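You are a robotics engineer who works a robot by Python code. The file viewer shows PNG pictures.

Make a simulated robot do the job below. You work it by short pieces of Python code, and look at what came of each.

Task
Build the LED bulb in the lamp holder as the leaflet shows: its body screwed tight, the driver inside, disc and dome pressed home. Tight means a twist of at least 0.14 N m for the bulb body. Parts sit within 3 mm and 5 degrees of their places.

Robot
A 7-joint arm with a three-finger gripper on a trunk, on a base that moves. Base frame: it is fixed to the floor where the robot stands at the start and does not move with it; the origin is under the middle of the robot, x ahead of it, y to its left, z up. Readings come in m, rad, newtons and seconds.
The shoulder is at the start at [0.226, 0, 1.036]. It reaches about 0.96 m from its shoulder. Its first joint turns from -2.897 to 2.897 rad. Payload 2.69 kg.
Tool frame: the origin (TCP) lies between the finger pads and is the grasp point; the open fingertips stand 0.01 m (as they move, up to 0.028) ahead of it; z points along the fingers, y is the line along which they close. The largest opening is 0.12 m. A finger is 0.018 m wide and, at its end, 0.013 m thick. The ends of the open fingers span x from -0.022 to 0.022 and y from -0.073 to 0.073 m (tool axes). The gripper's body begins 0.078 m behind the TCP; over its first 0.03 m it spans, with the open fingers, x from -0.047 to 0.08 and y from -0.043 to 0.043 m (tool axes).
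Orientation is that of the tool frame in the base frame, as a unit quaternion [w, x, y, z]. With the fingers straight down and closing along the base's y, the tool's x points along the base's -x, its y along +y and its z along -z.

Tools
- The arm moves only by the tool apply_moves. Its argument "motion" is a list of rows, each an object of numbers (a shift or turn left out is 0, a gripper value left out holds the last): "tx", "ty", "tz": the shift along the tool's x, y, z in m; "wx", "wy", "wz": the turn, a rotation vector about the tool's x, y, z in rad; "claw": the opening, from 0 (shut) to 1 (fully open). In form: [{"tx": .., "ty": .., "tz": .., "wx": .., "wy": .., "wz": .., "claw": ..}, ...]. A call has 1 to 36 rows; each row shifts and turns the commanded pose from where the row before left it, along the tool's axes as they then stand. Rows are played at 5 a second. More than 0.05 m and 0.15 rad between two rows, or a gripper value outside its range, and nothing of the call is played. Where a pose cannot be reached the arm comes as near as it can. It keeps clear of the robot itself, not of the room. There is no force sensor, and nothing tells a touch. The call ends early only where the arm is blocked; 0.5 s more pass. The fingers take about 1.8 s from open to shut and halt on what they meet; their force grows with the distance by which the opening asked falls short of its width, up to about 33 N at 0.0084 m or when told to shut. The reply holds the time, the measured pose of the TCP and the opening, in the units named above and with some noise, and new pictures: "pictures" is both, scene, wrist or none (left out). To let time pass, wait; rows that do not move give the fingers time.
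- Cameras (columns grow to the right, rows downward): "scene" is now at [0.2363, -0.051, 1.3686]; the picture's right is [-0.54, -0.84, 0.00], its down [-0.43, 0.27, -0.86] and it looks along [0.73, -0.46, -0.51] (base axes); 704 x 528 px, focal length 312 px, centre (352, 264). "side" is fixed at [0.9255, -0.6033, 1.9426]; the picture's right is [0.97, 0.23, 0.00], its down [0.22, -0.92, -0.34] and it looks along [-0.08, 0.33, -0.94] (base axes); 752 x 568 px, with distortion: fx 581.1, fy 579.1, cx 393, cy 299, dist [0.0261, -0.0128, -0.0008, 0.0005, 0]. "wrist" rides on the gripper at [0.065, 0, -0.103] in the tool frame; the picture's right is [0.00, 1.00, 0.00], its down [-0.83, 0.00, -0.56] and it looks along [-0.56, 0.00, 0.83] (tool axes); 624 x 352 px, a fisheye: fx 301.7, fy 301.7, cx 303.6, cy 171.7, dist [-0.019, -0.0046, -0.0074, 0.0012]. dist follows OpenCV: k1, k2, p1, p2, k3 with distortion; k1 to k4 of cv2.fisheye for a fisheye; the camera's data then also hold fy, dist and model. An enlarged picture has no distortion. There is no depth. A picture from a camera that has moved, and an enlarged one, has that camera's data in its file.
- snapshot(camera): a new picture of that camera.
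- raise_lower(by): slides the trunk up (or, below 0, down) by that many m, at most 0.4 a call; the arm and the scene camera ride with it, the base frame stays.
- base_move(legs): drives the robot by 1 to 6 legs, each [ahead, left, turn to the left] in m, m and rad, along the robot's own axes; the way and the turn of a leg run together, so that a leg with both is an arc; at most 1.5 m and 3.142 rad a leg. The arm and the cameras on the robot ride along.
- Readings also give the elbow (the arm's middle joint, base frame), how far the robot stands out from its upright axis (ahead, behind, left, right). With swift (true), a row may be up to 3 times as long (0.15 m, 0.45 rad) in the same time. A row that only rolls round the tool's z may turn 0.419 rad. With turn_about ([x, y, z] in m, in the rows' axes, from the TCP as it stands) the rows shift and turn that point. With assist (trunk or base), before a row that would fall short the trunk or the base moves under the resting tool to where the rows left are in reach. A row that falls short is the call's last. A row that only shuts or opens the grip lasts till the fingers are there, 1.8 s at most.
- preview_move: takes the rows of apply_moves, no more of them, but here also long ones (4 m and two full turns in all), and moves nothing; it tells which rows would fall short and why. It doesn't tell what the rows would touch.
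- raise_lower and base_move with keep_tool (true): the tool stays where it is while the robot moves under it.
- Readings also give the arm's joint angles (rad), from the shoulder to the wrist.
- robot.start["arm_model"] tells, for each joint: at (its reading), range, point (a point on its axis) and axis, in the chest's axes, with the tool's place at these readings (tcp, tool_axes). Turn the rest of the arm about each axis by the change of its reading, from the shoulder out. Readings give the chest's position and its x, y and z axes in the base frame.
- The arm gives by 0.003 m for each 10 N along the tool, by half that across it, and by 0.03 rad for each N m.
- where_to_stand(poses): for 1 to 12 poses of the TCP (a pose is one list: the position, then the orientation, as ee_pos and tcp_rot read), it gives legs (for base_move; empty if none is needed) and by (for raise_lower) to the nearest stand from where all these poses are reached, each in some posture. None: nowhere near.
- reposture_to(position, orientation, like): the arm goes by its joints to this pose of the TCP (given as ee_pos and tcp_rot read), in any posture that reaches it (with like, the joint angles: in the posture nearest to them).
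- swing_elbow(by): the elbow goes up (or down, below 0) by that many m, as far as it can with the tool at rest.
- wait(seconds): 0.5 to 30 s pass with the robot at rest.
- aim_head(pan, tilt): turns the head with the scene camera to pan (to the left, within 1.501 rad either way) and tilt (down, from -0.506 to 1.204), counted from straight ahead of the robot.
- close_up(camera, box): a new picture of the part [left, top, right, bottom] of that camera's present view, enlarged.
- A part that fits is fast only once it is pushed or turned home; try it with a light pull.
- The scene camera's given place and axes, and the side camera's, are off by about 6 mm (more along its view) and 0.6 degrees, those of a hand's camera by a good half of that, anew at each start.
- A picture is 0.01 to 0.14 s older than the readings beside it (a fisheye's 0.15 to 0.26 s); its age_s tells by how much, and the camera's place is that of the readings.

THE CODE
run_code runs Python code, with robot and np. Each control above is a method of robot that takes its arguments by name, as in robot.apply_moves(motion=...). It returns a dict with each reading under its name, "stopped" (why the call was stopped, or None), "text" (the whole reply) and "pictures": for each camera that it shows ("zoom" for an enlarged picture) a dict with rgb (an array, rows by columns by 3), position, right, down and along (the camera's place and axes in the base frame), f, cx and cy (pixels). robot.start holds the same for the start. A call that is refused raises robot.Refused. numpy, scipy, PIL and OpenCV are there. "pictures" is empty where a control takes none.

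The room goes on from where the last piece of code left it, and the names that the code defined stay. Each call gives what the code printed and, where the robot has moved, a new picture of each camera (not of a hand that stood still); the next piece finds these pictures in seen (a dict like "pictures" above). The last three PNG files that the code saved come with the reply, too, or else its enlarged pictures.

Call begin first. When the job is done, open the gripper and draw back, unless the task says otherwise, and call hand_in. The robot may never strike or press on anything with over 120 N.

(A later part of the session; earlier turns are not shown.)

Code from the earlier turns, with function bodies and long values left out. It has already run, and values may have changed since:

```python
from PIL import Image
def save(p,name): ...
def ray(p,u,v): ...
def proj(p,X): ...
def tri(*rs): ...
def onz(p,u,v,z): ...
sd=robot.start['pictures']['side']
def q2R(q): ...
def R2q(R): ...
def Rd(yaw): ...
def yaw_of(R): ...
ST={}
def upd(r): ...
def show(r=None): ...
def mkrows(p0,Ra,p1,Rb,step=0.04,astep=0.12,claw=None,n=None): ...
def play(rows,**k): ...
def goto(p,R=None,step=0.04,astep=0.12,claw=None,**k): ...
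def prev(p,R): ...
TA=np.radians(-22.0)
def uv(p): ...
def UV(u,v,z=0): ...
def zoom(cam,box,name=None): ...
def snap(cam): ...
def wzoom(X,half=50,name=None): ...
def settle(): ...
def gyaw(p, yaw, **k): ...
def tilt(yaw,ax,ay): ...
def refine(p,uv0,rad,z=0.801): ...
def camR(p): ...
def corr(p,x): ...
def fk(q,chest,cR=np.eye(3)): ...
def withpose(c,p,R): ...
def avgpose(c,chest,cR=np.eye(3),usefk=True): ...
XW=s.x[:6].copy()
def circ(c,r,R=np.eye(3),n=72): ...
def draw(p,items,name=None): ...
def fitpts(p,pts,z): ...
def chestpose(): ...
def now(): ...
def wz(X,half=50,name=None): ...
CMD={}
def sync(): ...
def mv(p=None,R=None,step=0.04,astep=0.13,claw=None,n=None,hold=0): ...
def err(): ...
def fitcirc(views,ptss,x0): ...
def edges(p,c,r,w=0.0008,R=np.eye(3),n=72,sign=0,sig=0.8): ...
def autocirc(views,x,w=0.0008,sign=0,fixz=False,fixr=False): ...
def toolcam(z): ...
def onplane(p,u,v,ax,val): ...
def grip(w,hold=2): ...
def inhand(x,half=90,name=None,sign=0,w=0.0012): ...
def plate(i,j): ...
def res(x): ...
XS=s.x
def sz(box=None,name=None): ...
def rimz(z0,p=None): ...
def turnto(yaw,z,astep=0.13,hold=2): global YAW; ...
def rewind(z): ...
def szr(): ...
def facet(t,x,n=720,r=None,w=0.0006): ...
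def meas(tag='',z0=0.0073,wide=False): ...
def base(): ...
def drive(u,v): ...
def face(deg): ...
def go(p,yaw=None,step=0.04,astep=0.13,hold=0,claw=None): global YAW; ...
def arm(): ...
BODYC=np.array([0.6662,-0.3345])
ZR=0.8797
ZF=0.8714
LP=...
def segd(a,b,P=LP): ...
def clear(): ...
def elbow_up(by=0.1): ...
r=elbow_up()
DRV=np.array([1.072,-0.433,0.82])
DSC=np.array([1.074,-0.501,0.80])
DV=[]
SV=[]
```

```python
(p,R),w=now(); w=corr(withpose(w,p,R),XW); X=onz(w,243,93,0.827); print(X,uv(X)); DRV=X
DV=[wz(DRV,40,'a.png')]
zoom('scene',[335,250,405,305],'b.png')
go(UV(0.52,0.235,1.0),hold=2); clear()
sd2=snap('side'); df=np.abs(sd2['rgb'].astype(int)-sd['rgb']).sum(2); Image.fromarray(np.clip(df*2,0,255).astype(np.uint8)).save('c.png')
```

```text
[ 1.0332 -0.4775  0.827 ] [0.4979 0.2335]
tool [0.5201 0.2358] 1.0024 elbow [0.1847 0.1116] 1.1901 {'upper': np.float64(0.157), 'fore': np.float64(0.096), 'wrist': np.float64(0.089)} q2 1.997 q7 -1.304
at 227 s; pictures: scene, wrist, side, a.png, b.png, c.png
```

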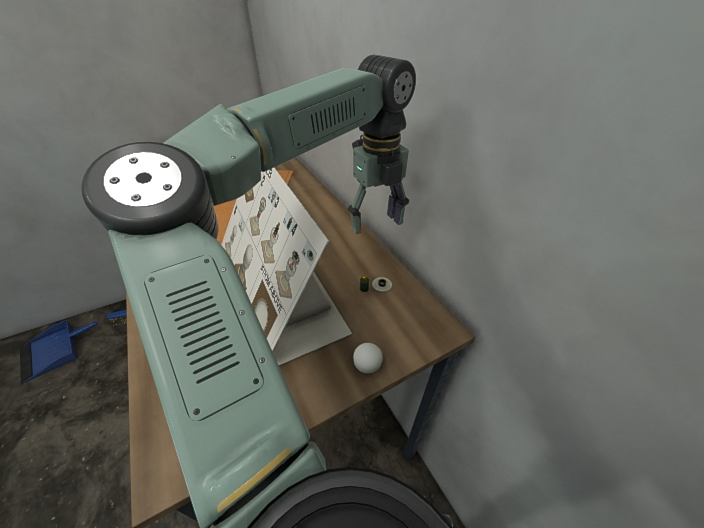

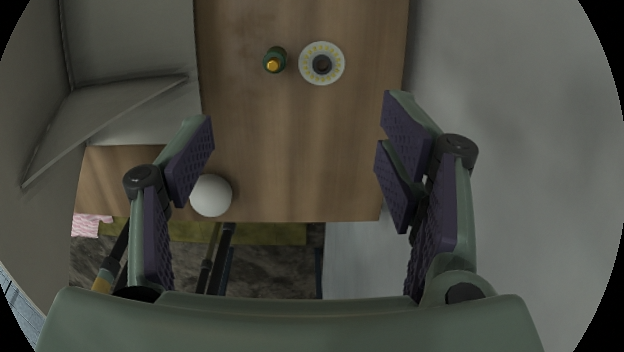

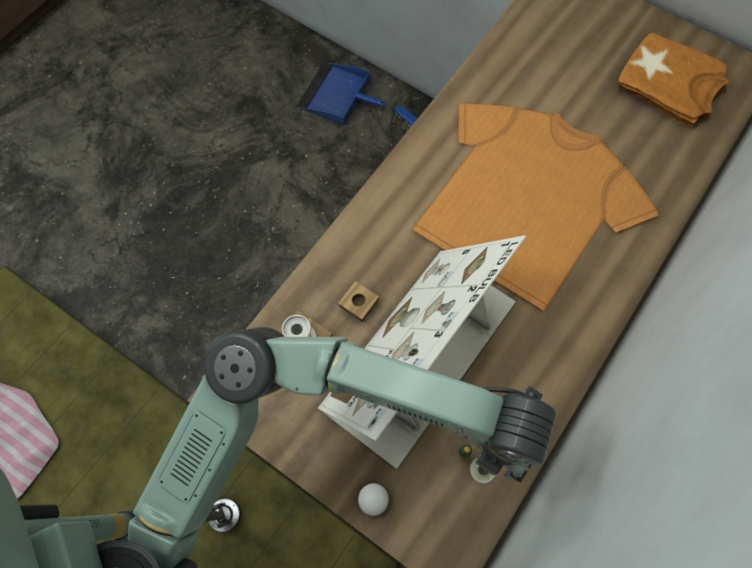

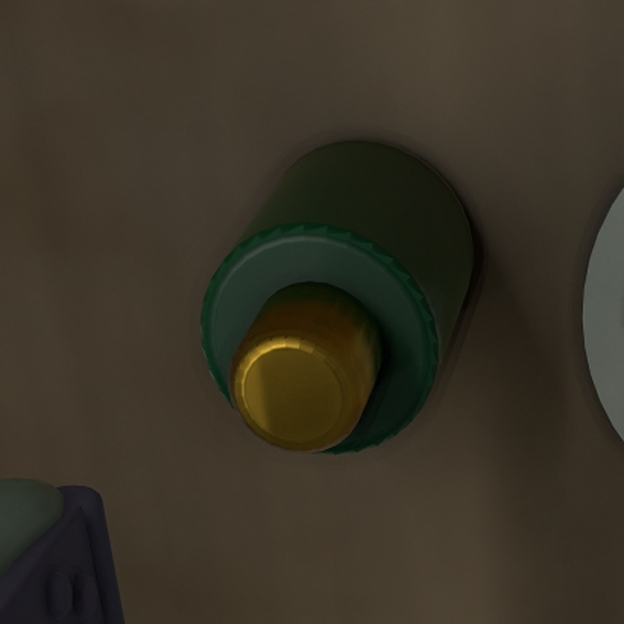

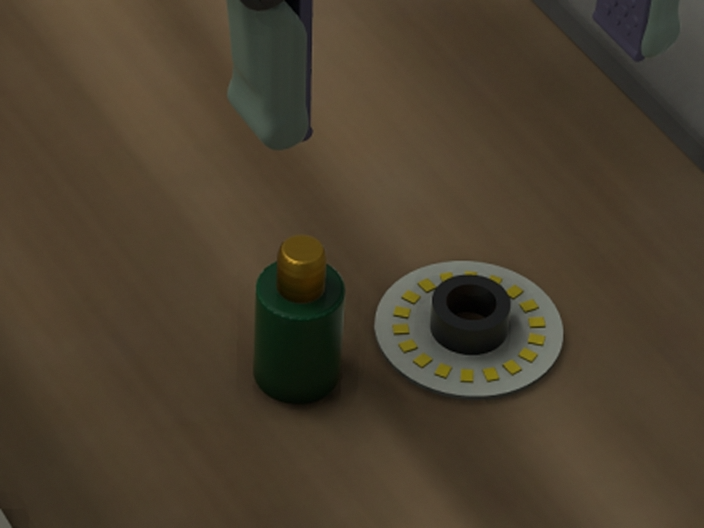

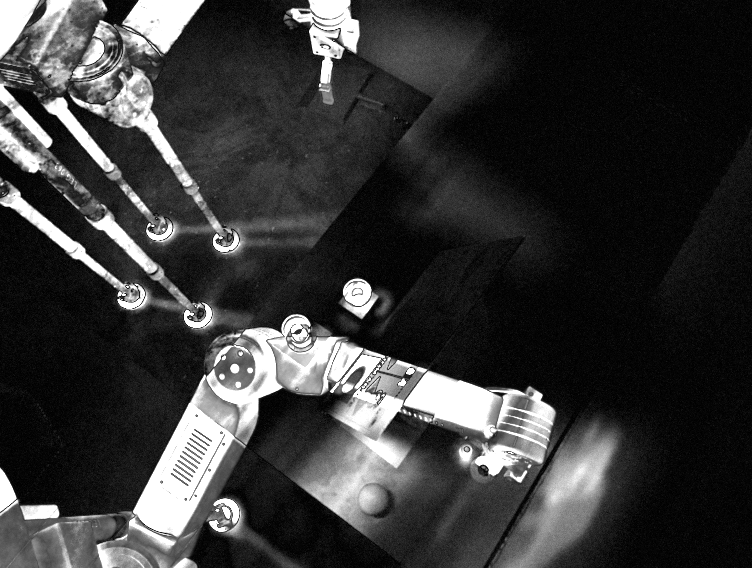

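```python
def kdrive(u,v):
    p,h=base(); d=UV(u,v)[:2]-p; c,s=np.cos(h),np.sin(h)
    r=upd(robot.base_move(legs=[[float(c*d[0]+s*d[1]),float(-s*d[0]+c*d[1]),0.0]],keep_tool=True)); p,h=base()
    print('at uv',uv(p),'hdg',np.degrees(h-TA).round(1),r['stopped']); clear(); sync(); return r
def kface(deg):
    p,h=base(); r=upd(robot.base_move(legs=[[0,0,float(np.radians(deg)+TA-h)]],keep_tool=True)); p,h=base()
    print('at uv',uv(p),'hdg',np.degrees(h-TA).round(1),r['stopped']); clear(); sync(); return r
r=kdrive(0.27,-0.46)
if not r['stopped']: r=kface(35)
print(r['text'])
upd(robot.aim_head(pan=0.75,tilt=0.7))
```

```text
at uv [ 0.2678 -0.4581] hdg 61.5 None
tool [0.5193 0.2378] 1.0028 elbow [0.2247 0.0375] 1.1764 {'upper': np.float64(0.144), 'fore': np.float64(0.086), 'wrist': np.float64(0.088)} q2 1.962 q7 -1.068
at uv [ 0.2749 -0.4547] hdg 35.8 None
tool [0.5142 0.2398] 1.0034 elbow [ 0.284  -0.0305] 1.1623 {'upper': np.float64(0.148), 'fore': np.float64(0.086), 'wrist': np.float64(0.084)} q2 1.918 q7 -0.803
time_s: 234.9
ee_pos: [1.0506, -0.4778, 1.0034]
tcp_rot: [0.0, 0.827, 0.562, -0.002]
finger_gap: 0.08
joint angles: [-1.569, 1.918, 1.449, 1.368, 1.25, 1.756, -0.803]
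elbow: [0.7359, -0.6422, 1.1623]
trunk travel left (down, up): [-0.612, 0.001]
robot x, y, heading: [0.5685, -1.0321, 0.241]
stands out: [0.665, 0.306, 0.501, 0.306]
chest position: [0.6858, -1.0027, 1.0358]
chest axes: [[0.9714, 0.2373, 0.0001], [-0.2373, 0.9714, -0.0001], [-0.0001, 0.0001, 1.0]]
head pan, tilt: [-0.002, 0.749]
at 236 s; pictures: scene, wrist, side
```

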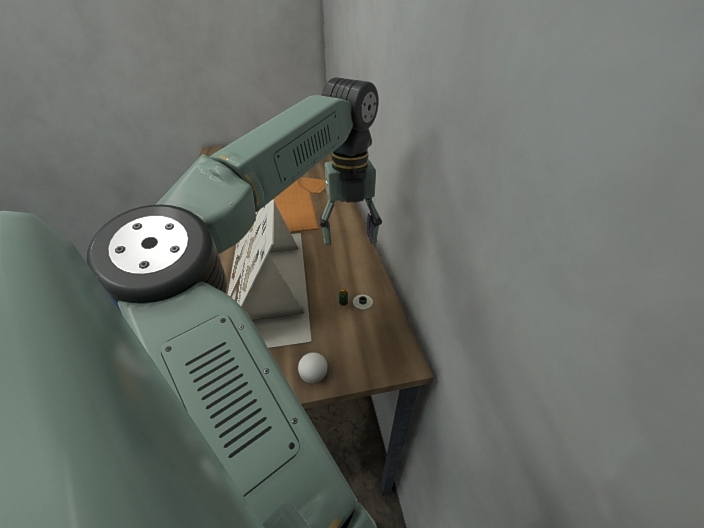

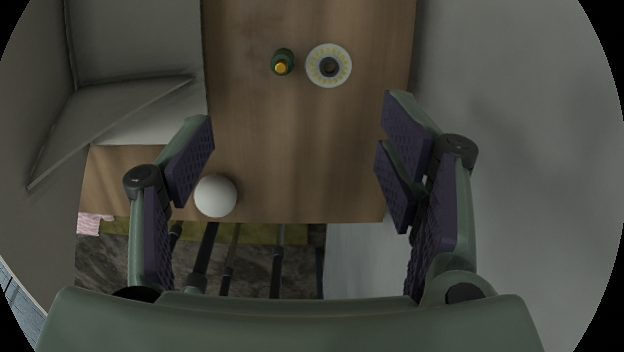

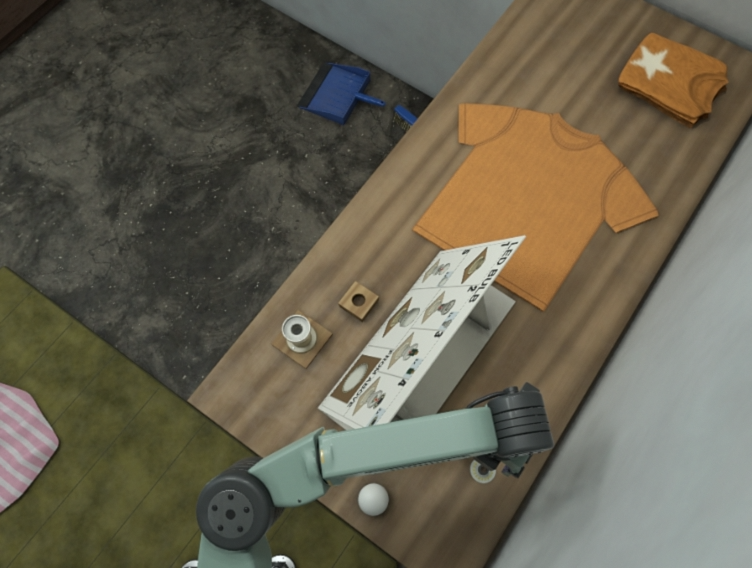

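```python
r=kface(20); upd(robot.aim_head(pan=0.9,tilt=0.62))
YAW=np.radians(248)
elbow_up(); clear()
go([DRV[0],DRV[1],0.95],248,claw=0.04/0.12); clear(); elbow_up(); clear()
go([DRV[0],DRV[1],0.90],hold=2); clear(); elbow_up(); clear(); go([DRV[0],DRV[1],0.90],hold=3); err()
DV.append(wz(DRV,40,'a.png'))
```

```text
at uv [ 0.2681 -0.4569] hdg 20.1 None
tool [0.5113 0.2389] 1.0023 elbow [ 0.3409 -0.0654] 1.1541 {'upper': np.float64(0.158), 'fore': np.float64(0.095), 'wrist': np.float64(0.081)} q2 1.897 q7 -0.606
tool [0.5114 0.2387] 1.0023 elbow [ 0.3436 -0.0763] 1.1719 {'upper': np.float64(0.174), 'fore': np.float64(0.105), 'wrist': np.float64(0.081)} q2 1.965 q7 -0.585
tool [0.498  0.2328] 0.9498 elbow [ 0.3206 -0.0779] 1.1522 {'upper': np.float64(0.172), 'fore': np.float64(0.068), 'wrist': np.float64(0.067)} q2 1.908 q7 -0.613
tool [0.4981 0.2326] 0.9502 elbow [ 0.3205 -0.0827] 1.1626 {'upper': np.float64(0.181), 'fore': np.float64(0.073), 'wrist': np.float64(0.067)} q2 1.939 q7 -0.602
tool [0.4996 0.2345] 0.8993 elbow [ 0.3126 -0.0771] 1.1418 {'upper': np.float64(0.17), 'fore': np.float64(0.038), 'wrist': np.float64(0.067)} q2 1.876 q7 -0.625
tool [0.4993 0.2342] 0.9001 elbow [ 0.3213 -0.0796] 1.159 {'upper': np.float64(0.176), 'fore': np.float64(0.046), 'wrist': np.float64(0.067)} q2 1.946 q7 -0.599
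act [ 1.0333 -0.4771  0.8998] err mm [ 0.0977  0.4317 -0.1595] mrad [ 4.6384  1.6604 -0.6856] gap 0.0398 q7 -0.6
at 245 s; pictures: scene, wrist, side, a.png
```

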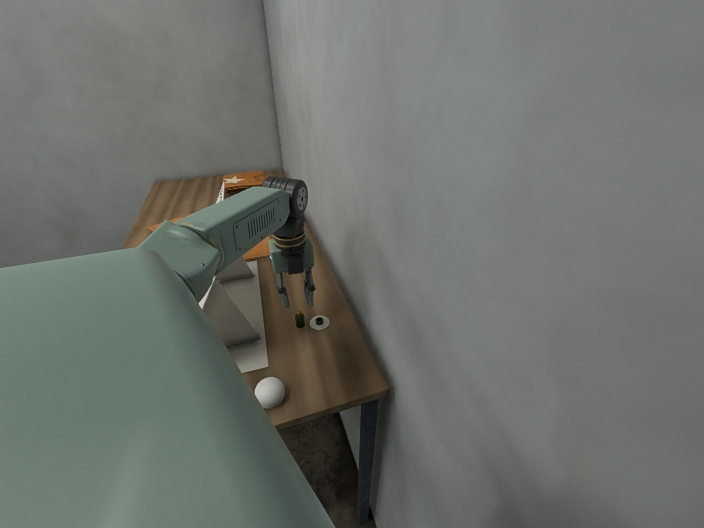

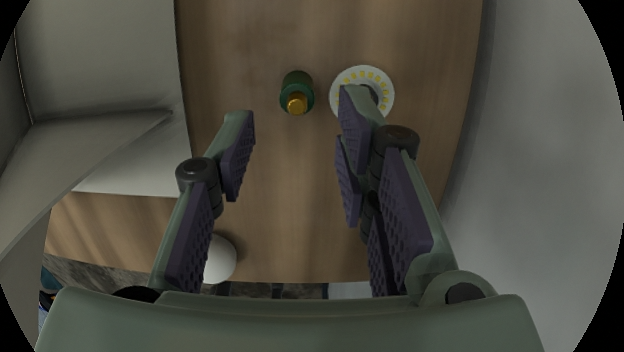

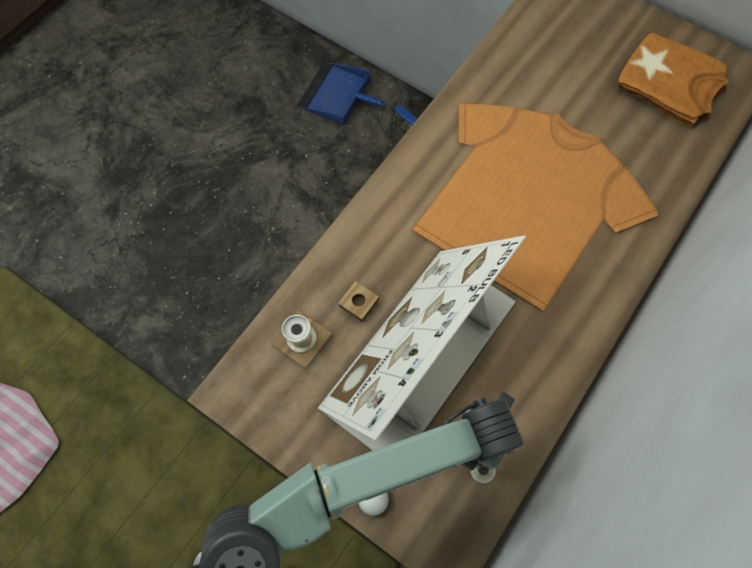

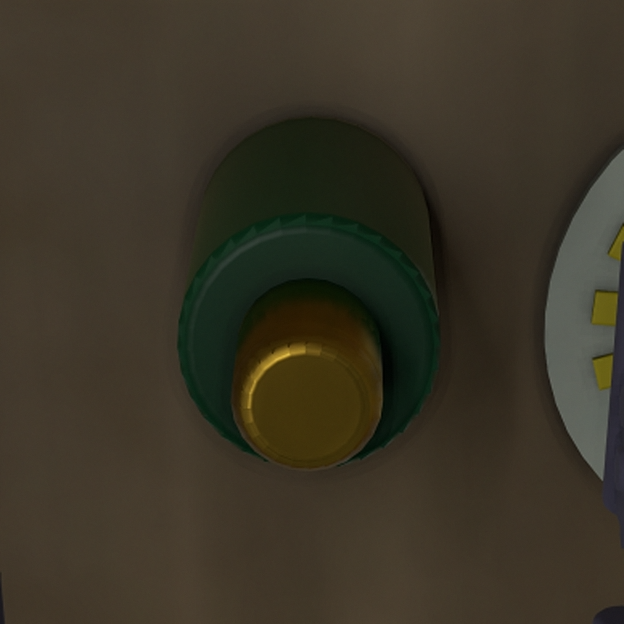

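```python
print('pin top',tri(ray(DV[0],291,396),ray(DV[1],306,408)))
xg=fitcirc(DV,[[(200,330),(439,352),(310,224),(345,455),(222,272),(410,275)],[(178,345),(440,345),(308,213),(215,252),(402,248),(240,452),(380,450)]],[1.033,-0.4775,0.827,0.0105]); print('green top',xg)
print('pin',fitcirc(DV,[[(230,390),(300,452),(290,337),(350,400)],[(232,400),(382,400),(307,343),(307,470)]],[1.033,-0.4775,0.839,0.0055]))
for p,pts in zip(DV,[[(355,140),(300,157),(430,170),(472,245)],[(312,117),(240,145),(385,143),(425,195),(203,195)]]):
    print([ (z,fitpts(p,pts,z)) for z in (0.794,0.797)])
s3=corr(zoom('scene',[282,296,342,341],'a.png'),XS)
xd=fitcirc(SV,[[(128,322),(474,314),(305,172),(297,463)],[(121,332),(491,330),(308,150),(305,515)]],[1.074,-0.501,0.797,0.024]); print('disc',xd, autocirc(SV,xd[0]))
print('hub',fitcirc(SV,[[(232,361),(380,358),(306,298),(305,421)],[(228,366),(388,365),(308,288),(308,443)]],[1.074,-0.501,0.807,0.01]))
print('hole',fitcirc(SV,[[(259,361),(353,359),(306,321),(305,399)],[(258,366),(358,366),(308,317),(308,416)]],[1.074,-0.501,0.807,0.006]))
```

```text
pin top (array([ 1.0335, -0.4764,  0.847 ]), [0.00018086005692458812, 0.00018086005692468198])
green top (array([ 1.0333, -0.4769,  0.8322,  0.011 ]), np.float64(0.17510559732093106))
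pin (array([ 1.0337, -0.4761,  0.8479,  0.0053]), np.float64(0.29909042249774864))
[(0.794, (array([ 1.0305, -0.4786]), np.float64(0.011625632127490734))), (0.797, (array([ 1.0314, -0.4779]), np.float64(0.011469914834426942)))]
[(0.794, (array([ 1.032 , -0.4799]), np.float64(0.011596946515258872))), (0.797, (array([ 1.0324, -0.479 ]), np.float64(0.011432445452056872)))]
disc (array([ 1.0727, -0.5023,  0.8   ,  0.0243]), np.float64(0.1321466454940336)) (array([ 1.0727, -0.5021,  0.8001,  0.0243]), np.float64(0.10626675791503525), 144)
hub (array([ 1.0727, -0.5024,  0.8087,  0.0101]), np.float64(0.10708364373555145))
hole (array([ 1.0727, -0.5024,  0.8086,  0.0064]), np.float64(0.10347512892274796))
at 245 s; pictures: a.png
```

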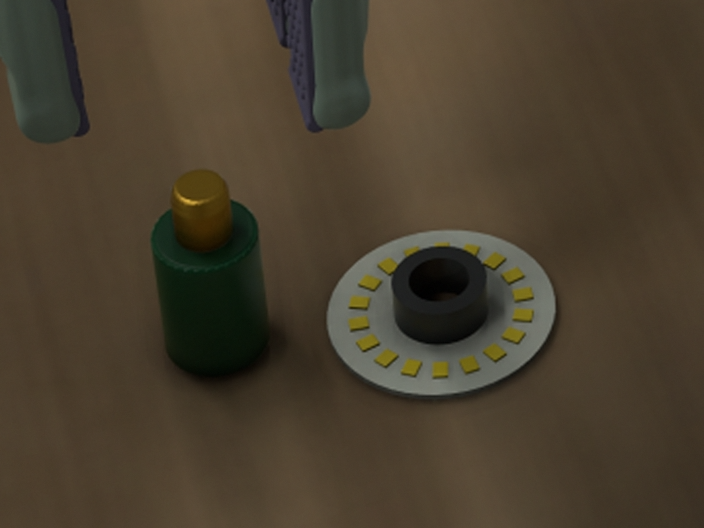

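```python
e=np.array([441.5,313])-proj(s3,[1.0727,-0.5023,0.800])[0]; print(e); s3['cx']+=e[0]; s3['cy']+=e[1]
print('hub',tri(ray(s3,439,274),ray(SV[1],308,366)))
print('pin',tri(ray(s3,200.5,186),ray(DV[0],291,396),ray(DV[1],306,408)))
print('green',tri(ray(s3,206,234),ray(DV[0],320,340),ray(DV[1],309,343)))
c=[1.033,-0.4775]
draw(s3,[circ(c+[0.797],0.0109),circ(c+[0.828],0.0109),circ(c+[0.842],0.005),circ([1.0727,-0.5023,0.8],0.0243),circ([1.0727,-0.5023,0.8087],0.0101)],'a.png')
draw(DV[1],[circ(c+[0.797],0.0109),circ(c+[0.828],0.0109),circ(c+[0.842],0.005)],'b.png')
```

```text
[  9.262  -13.8931]
hub (array([ 1.0732, -0.5016,  0.8107]), [9.403178906018176e-05, 9.403178905985938e-05])
pin (array([ 1.0329, -0.4775,  0.8439]), [0.0005028741305428641, 0.0006054414873650173, 0.0001793679733524917])
green (array([ 1.033 , -0.4773,  0.8301]), [0.0003182106180781863, 0.00045683793621809467, 0.0002255666678161259])
at 245 s; pictures: a.png, b.png
```

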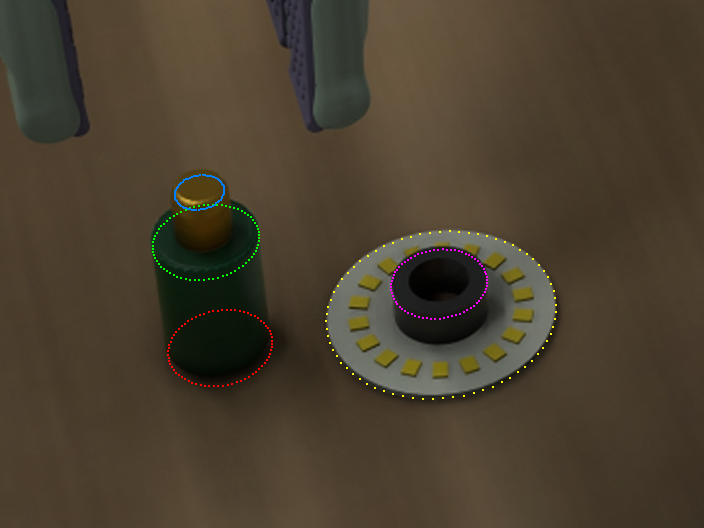

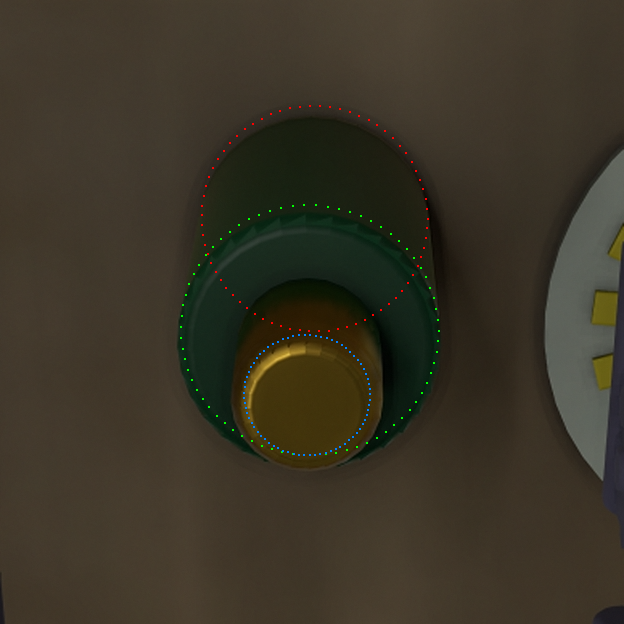

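```python
DRV=np.array([1.033,-0.4775])
r=kface(28); elbow_up(); clear()
go([*DRV,0.878],hold=2); elbow_up(); c=clear()
go([*DRV,0.8605],step=0.01,hold=3); clear(); err()
z=wz([*DRV,0.835],45); draw(z,[circ([*DRV,0.83],0.0109),circ([*DRV,0.844],0.005),circ(z['P']+z['R']@[0,0,0.0165],0.001)],'a.png')
def szoom(X,half=30,name=None):
    s=corr(snap('scene'),XS); u,v=proj(s,X)[0]; return corr(zoom('scene',[u-half*4/3,v-half,u+half*4/3,v+half],name),XS)
szoom([*DRV,0.83],24,'b.png')
```

```text
at uv [ 0.2727 -0.4565] hdg 25.9 None
tool [0.4999 0.2339] 0.8994 elbow [ 0.3049 -0.0673] 1.168 {'upper': np.float64(0.173), 'fore': np.float64(0.044), 'wrist': np.float64(0.068)} q2 1.965 q7 -0.67
tool [0.5    0.2339] 0.8994 elbow [ 0.3049 -0.0673] 1.168 {'upper': np.float64(0.173), 'fore': np.float64(0.044), 'wrist': np.float64(0.068)} q2 1.965 q7 -0.67
tool [0.4969 0.2336] 0.8757 elbow [ 0.3011 -0.065 ] 1.1628 {'upper': np.float64(0.17), 'fore': np.float64(0.029), 'wrist': np.float64(0.065)} q2 1.958 q7 -0.67
tool [0.499  0.2336] 0.861 elbow [ 0.296 -0.065] 1.1491 {'upper': np.float64(0.167), 'fore': np.float64(0.018), 'wrist': np.float64(0.067)} q2 1.923 q7 -0.677
act [ 1.0343 -0.4781  0.8612] err mm [ 1.2801 -0.5864  0.7011] mrad [-1.6413 -0.43   -4.4954] gap 0.0398 q7 -0.677
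at 249 s; pictures: scene, wrist, side, a.png, b.png
```

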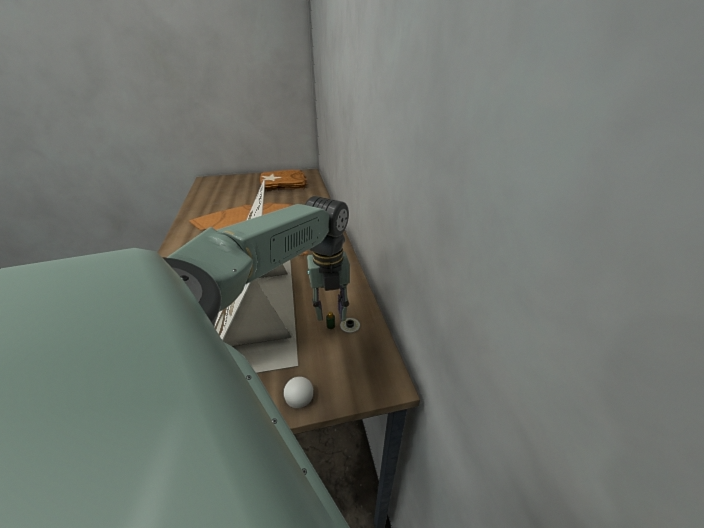

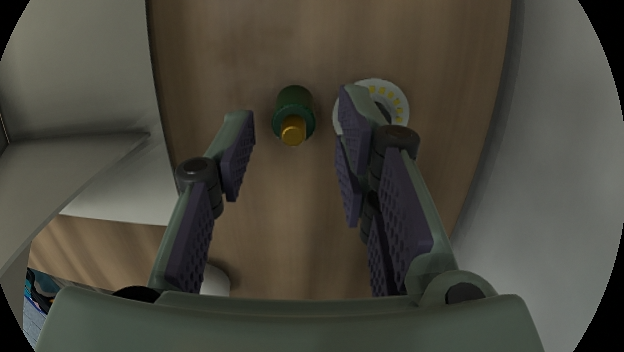

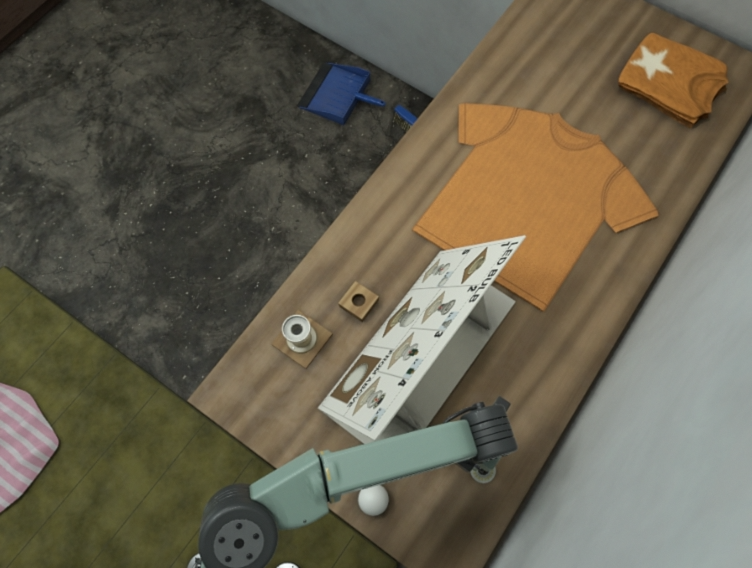

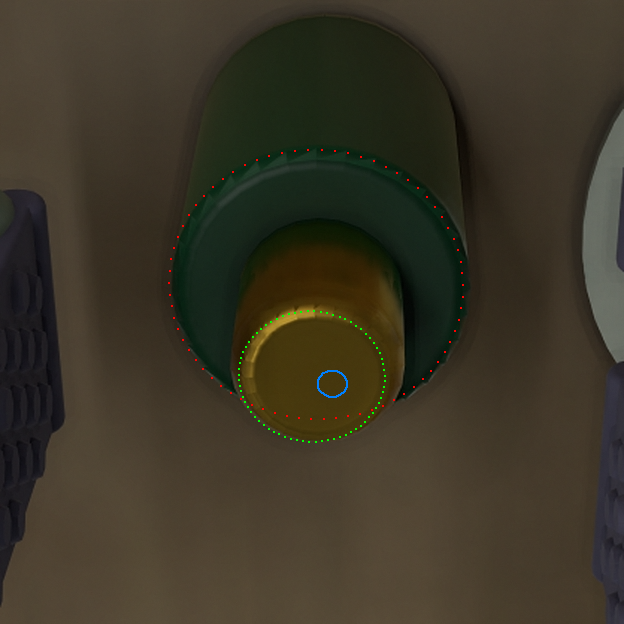

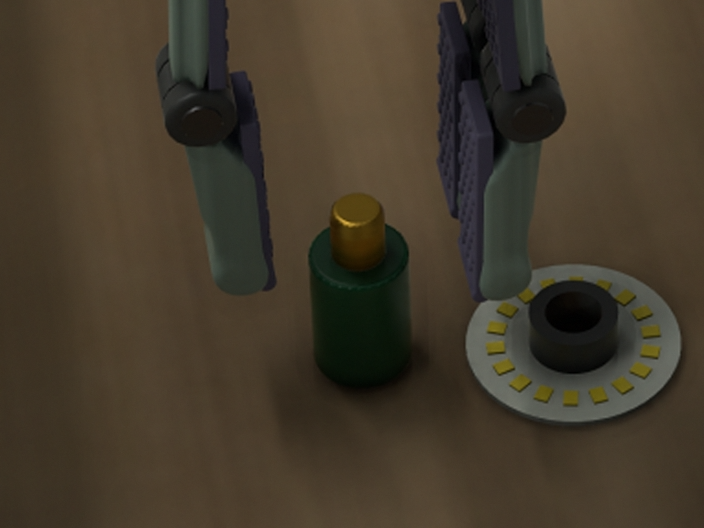

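```python
mv(CMD['p']+CMD['R']@[0,-0.0017,0.001],hold=2); err(); clear()
grip(0.018); grip(0.012); grip(0.005)
t1=toolcam(zoom('wrist',[255,75,340,160],'a.png'))
mv(CMD['p']+[0,0,0.006],step=0.003); mv(CMD['p']+[0.004,0,0.04],step=0.01,hold=2); clear(); print(ST['gap'])
t2=toolcam(zoom('wrist',[255,75,340,160],'b.png'))
szoom(CMD['p']-[0,0,0.035],24,'c.png')
```

```text
act [ 1.0321 -0.4768  0.8609] err mm [0.6855 0.1103 1.4011] mrad [-1.8335 -0.9683 -3.118 ] gap 0.0398 q7 -0.674
tool [0.496  0.2342] 0.8598 elbow [ 0.2975 -0.064 ] 1.15 {'upper': np.float64(0.166), 'fore': np.float64(0.017), 'wrist': np.float64(0.064)} q2 1.923 q7 -0.674
asked 0.018 gap 0.0182 None
asked 0.012 gap 0.0118 None
asked 0.005 gap 0.0104 None
tool [0.5004 0.2347] 0.9062 elbow [ 0.3011 -0.0624] 1.1545 {'upper': np.float64(0.165), 'fore': np.float64(0.042), 'wrist': np.float64(0.068)} q2 1.922 q7 -0.679
0.0104
at 256 s; pictures: scene, wrist, side, a.png, b.png, c.png
```

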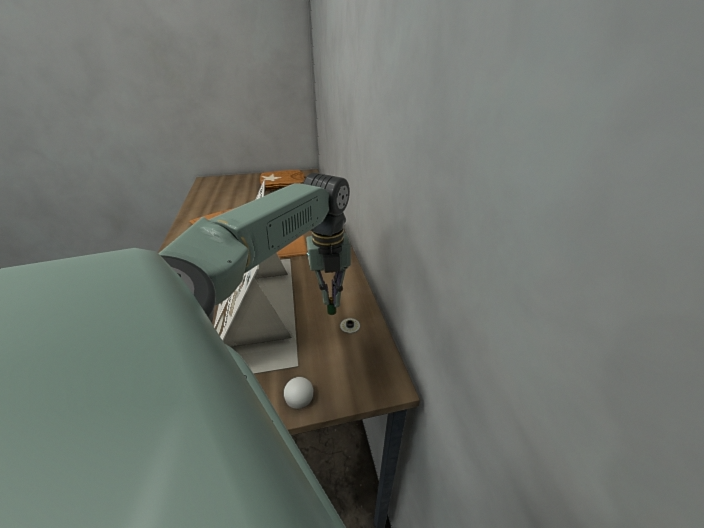

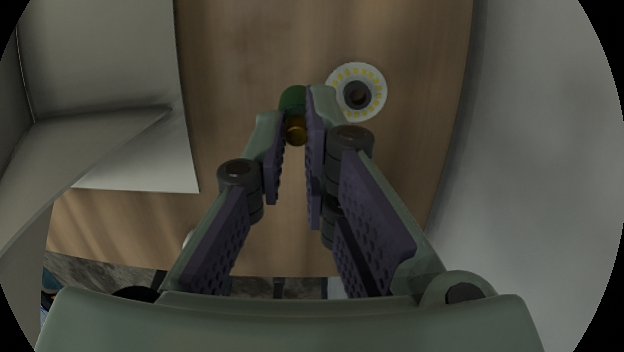

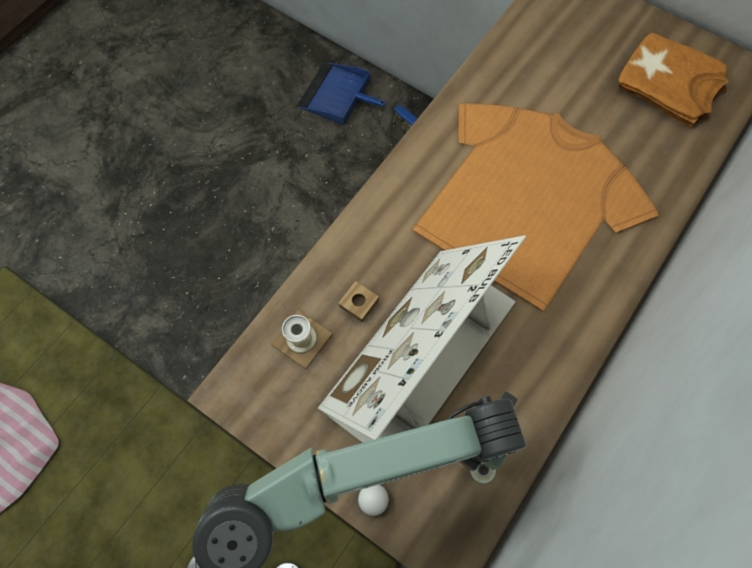

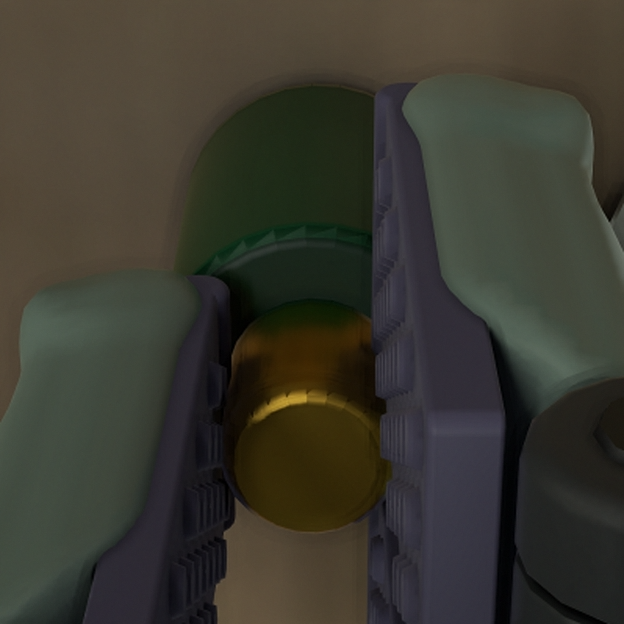

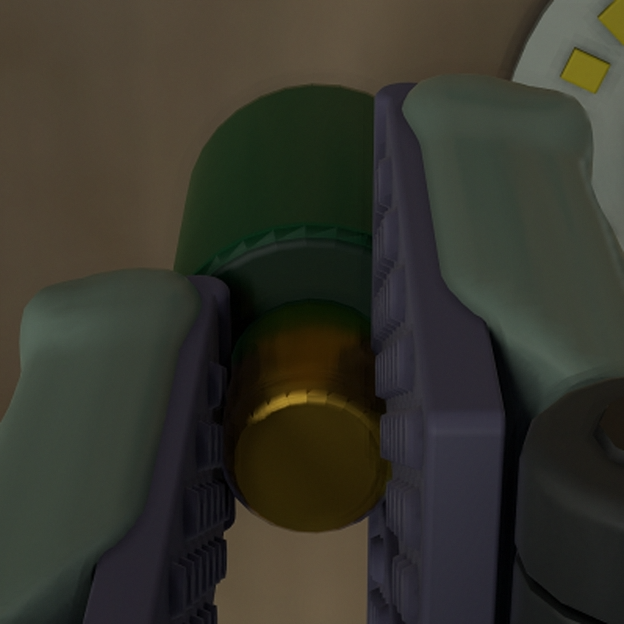

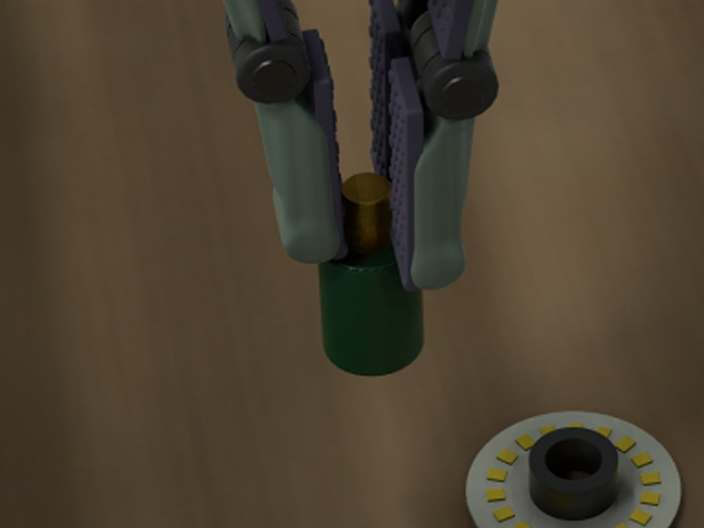

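```python
def to_holder(z=0.97):
    go(UV(uv(CMD['p'])[0],uv(CMD['p'])[1],1.02),step=0.03); clear()
    go(UV(0.50,0.03,1.03),248); clear()
    r=kface(72)
    if r['stopped']: return
    for p in (UV(0.35,0.02,1.03),UV(0.2,0.02,1.03),UV(0.106,0.2,1.01)):
        t=prev(p,CMD['R'])
        if 'every row' not in t: print(t); return
        go(p); clear()
    go([*BODYC,z],hold=3); clear(); err()
    upd(robot.aim_head(pan=0.45,tilt=0.7))
to_holder(0.96)
```

```text
tool [0.5006 0.2354] 1.0208 elbow [ 0.3132 -0.0632] 1.174 {'upper': np.float64(0.17), 'fore': np.float64(0.107), 'wrist': np.float64(0.073)} q2 1.953 q7 -0.646
tool [0.4992 0.0295] 1.0287 elbow [ 0.2051 -0.1377] 1.1324 {'upper': np.float64(0.263), 'fore': np.float64(0.175), 'wrist': np.float64(0.114)} q2 1.799 q7 -1.147
at uv [ 0.2699 -0.4598] hdg 48.9 None
tool [0.5    0.0305] 1.0298 elbow [ 0.1676 -0.0734] 1.1789 {'upper': np.float64(0.244), 'fore': np.float64(0.17), 'wrist': np.float64(0.114)} q2 1.929 q7 -1.349
tool [0.3493 0.0197] 1.028 elbow [ 0.0831 -0.1896] 1.1303 {'upper': np.float64(0.327), 'fore': np.float64(0.178), 'wrist': np.float64(0.072)} q2 1.784 q7 -0.993
would fall short: row 1, 2 (row 1: the arm would meet the robot's body; short by 0.048 m and 0.0 rad; another posture of the arm reaches the last pose; with assist the robot looks for a place from which the rows are in reach)
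at 264 s; pictures: scene, wrist, side
```

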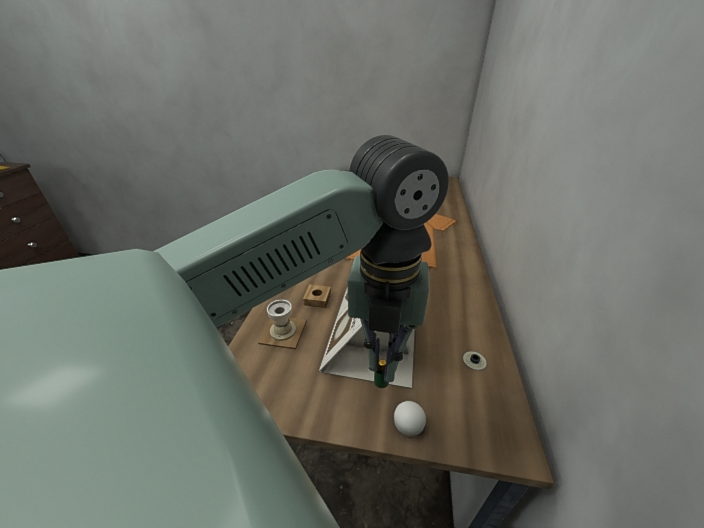

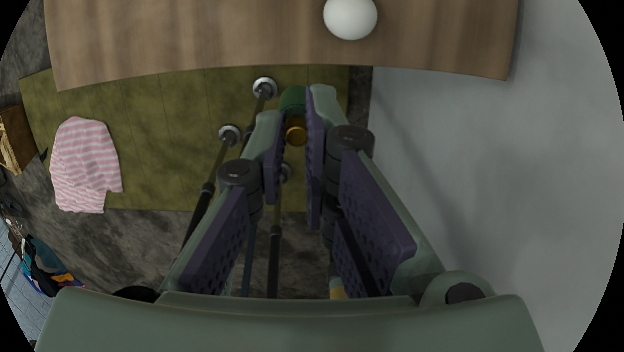

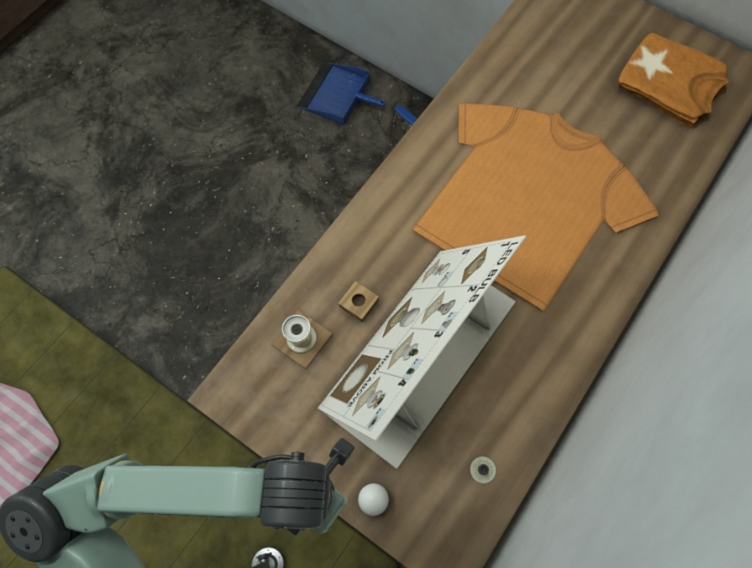

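```python
def kturn(deg):
    for i in range(4):
        h=np.degrees(base()[1]-TA)
        if abs(h-deg)<4: return True
        r=kface(h+np.clip(deg-h,-22,22))
        if r['stopped']: print(r['text']); return False
    return True
go(UV(0.35,0.0,1.05))
if kturn(88):
    for p in (UV(0.2,0.02,1.04),UV(0.106,0.2,1.01),np.r_[BODYC,0.96]):
        t=prev(p,Rd(np.radians(248)))
        if 'every row' not in t: print(t); break
        go(p,248); clear()
    settle(); err()
    upd(robot.aim_head(pan=0.3,tilt=0.7))
```

```text
at uv [ 0.2712 -0.459 ] hdg 68.0 None
tool [0.3538 0.    ] 1.0481 elbow [ 0.0384 -0.153 ] 1.1831 {'upper': np.float64(0.307), 'fore': np.float64(0.205), 'wrist': np.float64(0.096)} q2 1.932 q7 -1.183
at uv [ 0.2733 -0.4567] hdg 69.3 None
tool [ 0.3536 -0.0018] 1.0489 elbow [ 0.0384 -0.1523] 1.1929 {'upper': np.float64(0.307), 'fore': np.float64(0.207), 'wrist': np.float64(0.098)} q2 1.951 q7 -1.192
at uv [ 0.2733 -0.4567] hdg 69.6 None
tool [ 0.3532 -0.0018] 1.0488 elbow [ 0.0384 -0.1523] 1.1929 {'upper': np.float64(0.307), 'fore': np.float64(0.207), 'wrist': np.float64(0.098)} q2 1.953 q7 -1.196
at uv [ 0.2733 -0.4567] hdg 69.5 None
tool [ 0.3534 -0.0018] 1.0488 elbow [ 0.0384 -0.1523] 1.1929 {'upper': np.float64(0.307), 'fore': np.float64(0.207), 'wrist': np.float64(0.098)} q2 1.953 q7 -1.196
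tool [0.1983 0.0194] 1.0381 elbow [ 0.0091 -0.2654] 1.1537 {'upper': np.float64(0.318), 'fore': np.float64(0.245), 'wrist': np.float64(0.159)} q2 1.859 q7 -0.663
tool [0.1061 0.2009] 1.0081 elbow [ 0.0264 -0.1348] 1.1419 {'upper': np.float64(0.3), 'fore': np.float64(0.271), 'wrist': np.float64(0.188)} q2 1.85 q7 -0.34
tool [0.106  0.2294] 0.9596 elbow [ 0.0202 -0.1148] 1.1207 {'upper': np.float64(0.293), 'fore': np.float64(0.246), 'wrist': np.float64(0.164)} q2 1.792 q7 -0.335
act [ 0.6677 -0.3346  0.9589] err mm [ 1.544  -0.1382 -1.0668] mrad [3.0794 0.9231 2.3537] gap 0.0104 q7 -0.337
at 276 s; pictures: scene, wrist, side
```

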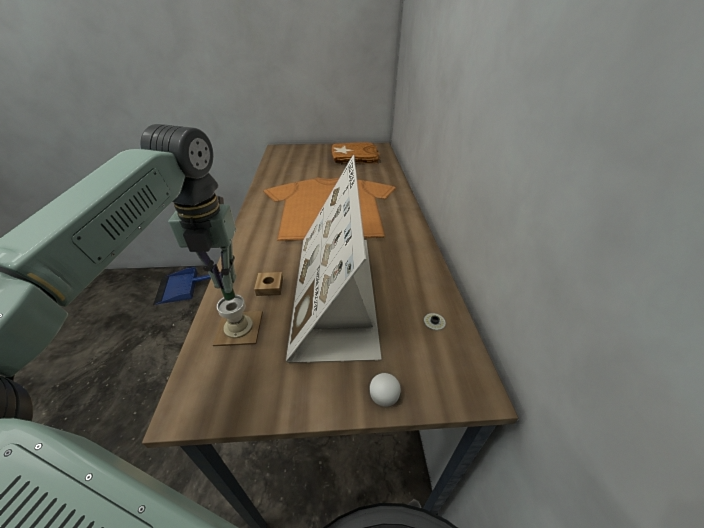

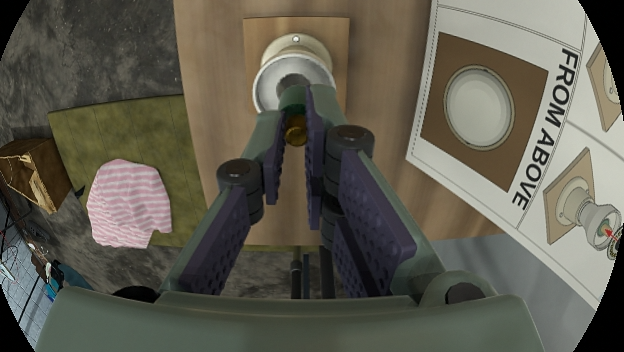

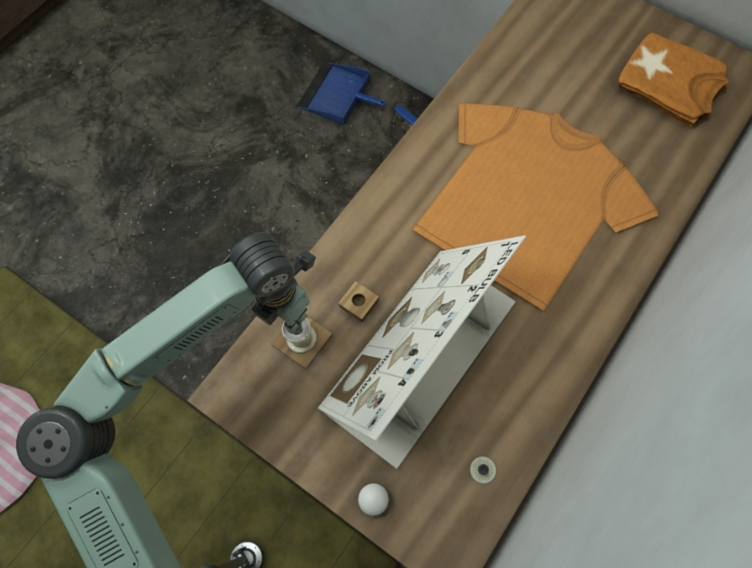

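```python
t2=toolcam(zoom('wrist',[255,75,340,160]))
print('pin',[ (z,fitpts(t2,[(236,467),(380,467),(308,404),(308,530)],z)) for z in (0.016,0.017,0.018)])
print('bottom',[(z,fitpts(t2,[(317,85),(250,103),(205,150),(370,94)],z)) for z in (0.062,)])
draw(t2,[circ([0,0.0002,0.017],0.0047),circ([0,0.0002,0.031],0.0109),circ([0,0.0002,0.062],0.0109)],'a.png')
sync(); go([*BODYC,0.938],248,step=0.01,hold=3); err()
def bodyrel(name=None,half=75):
    z=wz([*BODYC,ZR],half); x=autocirc([z],[*BODYC,ZR,0.0272],w=0.0012,fixr=True,fixz=True)
    rel=z['R'].T@(x[0][:3]-z['P']); print('body rim',x,'in tool',rel)
    if name: draw(z,[circ(x[0][:3],0.0272),circ([*x[0][:2],ZF],0.0124)],name)
    return rel,z
rel,z=bodyrel('b.png')
szoom([*BODYC,0.885],26,'c.png')
```

```text
pin [(0.016, (array([0.0004, 0.0005]), np.float64(0.0046240698609879005))), (0.017, (array([-0.0001,  0.0005]), np.float64(0.004662150938861008))), (0.018, (array([-0.0006,  0.0005]), np.float64(0.004700232016734145)))]
bottom [(0.062, (array([-0.    ,  0.0009]), np.float64(0.010861080860073147)))]
act [ 0.6656 -0.3341  0.9372] err mm [-0.5929  0.3797 -0.8434] mrad [-8.0388 -2.797   0.8017] gap 0.0104 q7 -0.333
body rim (array([ 0.6662, -0.335 ,  0.8797,  0.0272]), np.float64(0.11133285254912029), 57) in tool [-0.0002  0.0006  0.0575]
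at 277 s; pictures: scene, wrist, side, a.png, b.png, c.png
```

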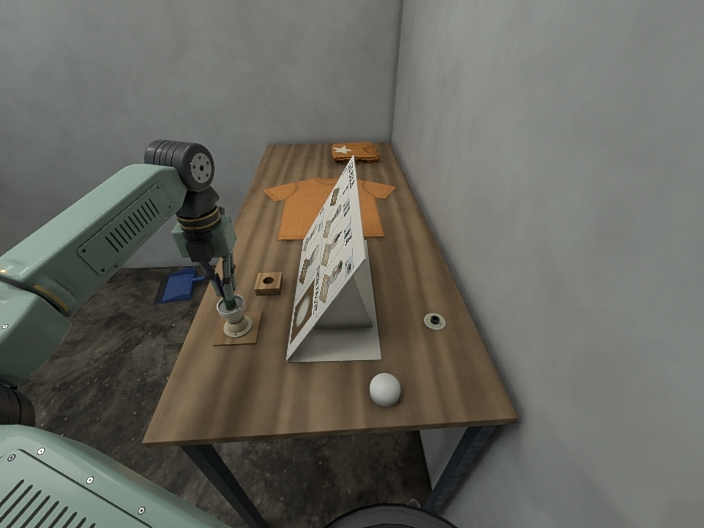

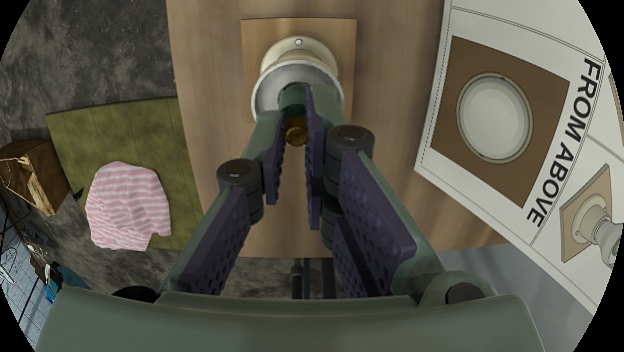

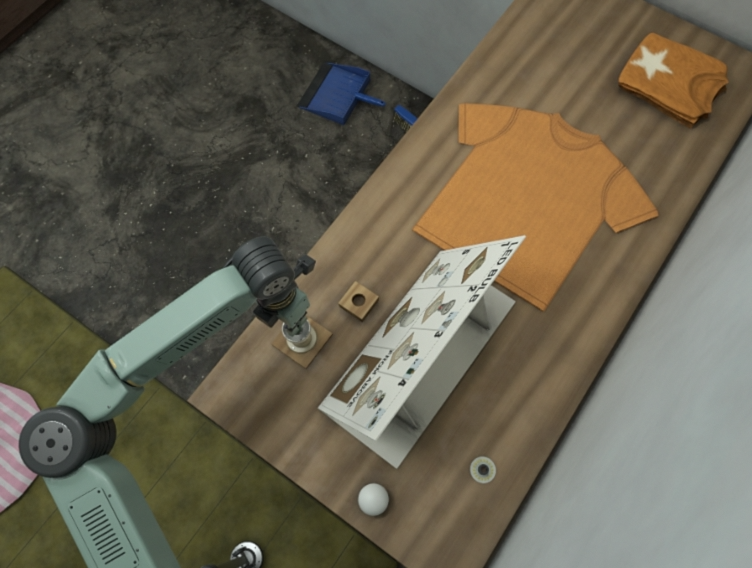

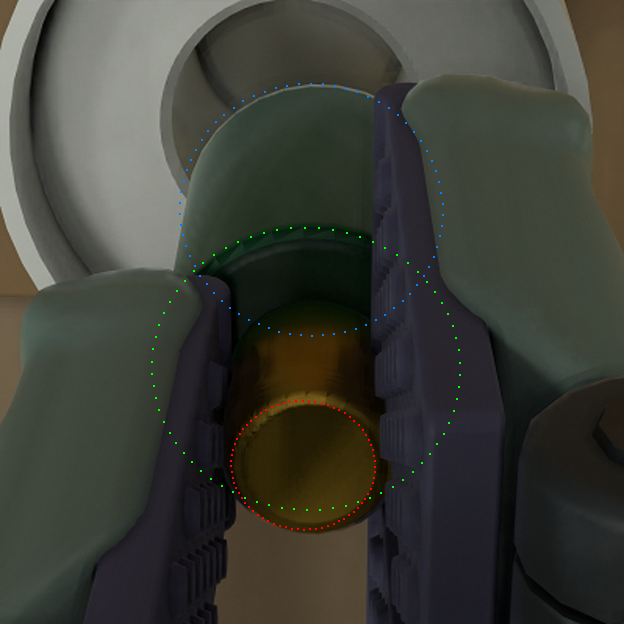

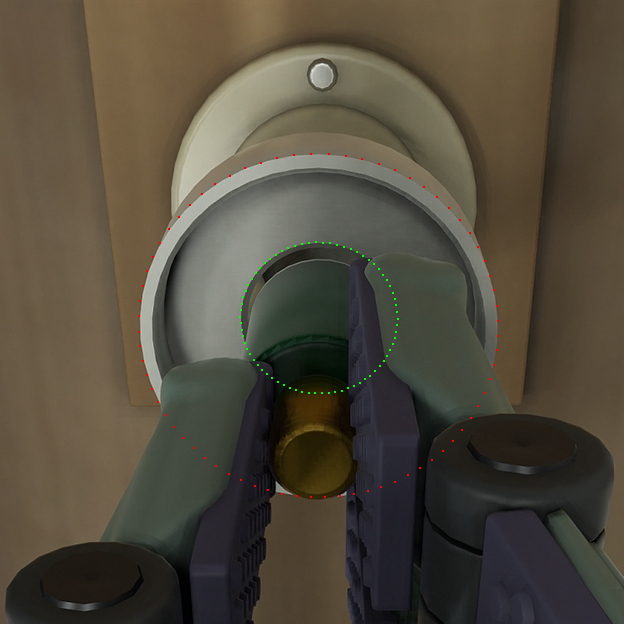

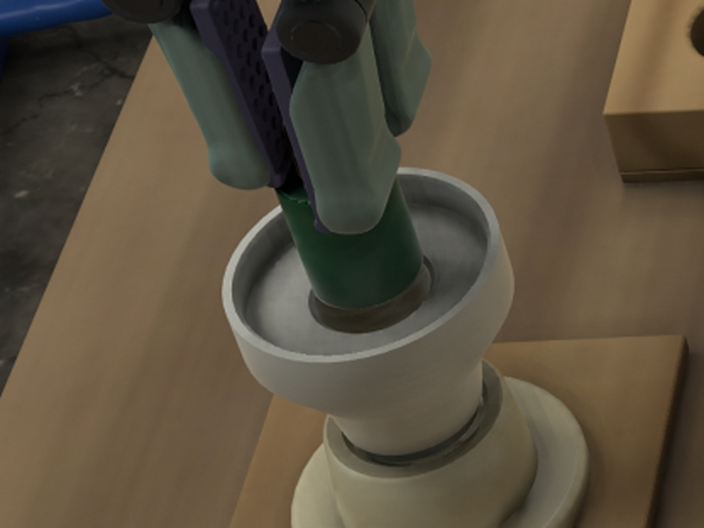

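```python
ims=[]
for z in (0.931,0.921,0.9095):
    go([*BODYC,z],step=0.003,hold=2); p,R=err(); ims.append(szoom([*BODYC,0.885],26)['rgb'][:,130:570])
    if p[2]-z>0.002: print('contact?'); break
Image.fromarray(np.hstack(ims)).save('a.png')
rel,z=bodyrel('b.png')
```

```text
act [ 0.6655 -0.3341  0.9292] err mm [-0.7407  0.3562 -1.8036] mrad [-8.2668 -2.9637  0.7616] gap 0.0104 q7 -0.333
act [ 0.6647 -0.3335  0.9211] err mm [-1.5291  0.9582  0.0598] mrad [-7.3568 -3.0008  1.4873] gap 0.0104 q7 -0.337
act [ 0.6657 -0.334   0.9097] err mm [-0.4616  0.4771  0.2363] mrad [-7.3801 -3.3851  0.4876] gap 0.0104 q7 -0.339
body rim (array([ 0.6665, -0.3347,  0.8797,  0.0272]), np.float64(0.057365135366999054), 57) in tool [-0.0002  0.0007  0.03  ]
at 281 s; pictures: scene, wrist, side, a.png, b.png
```

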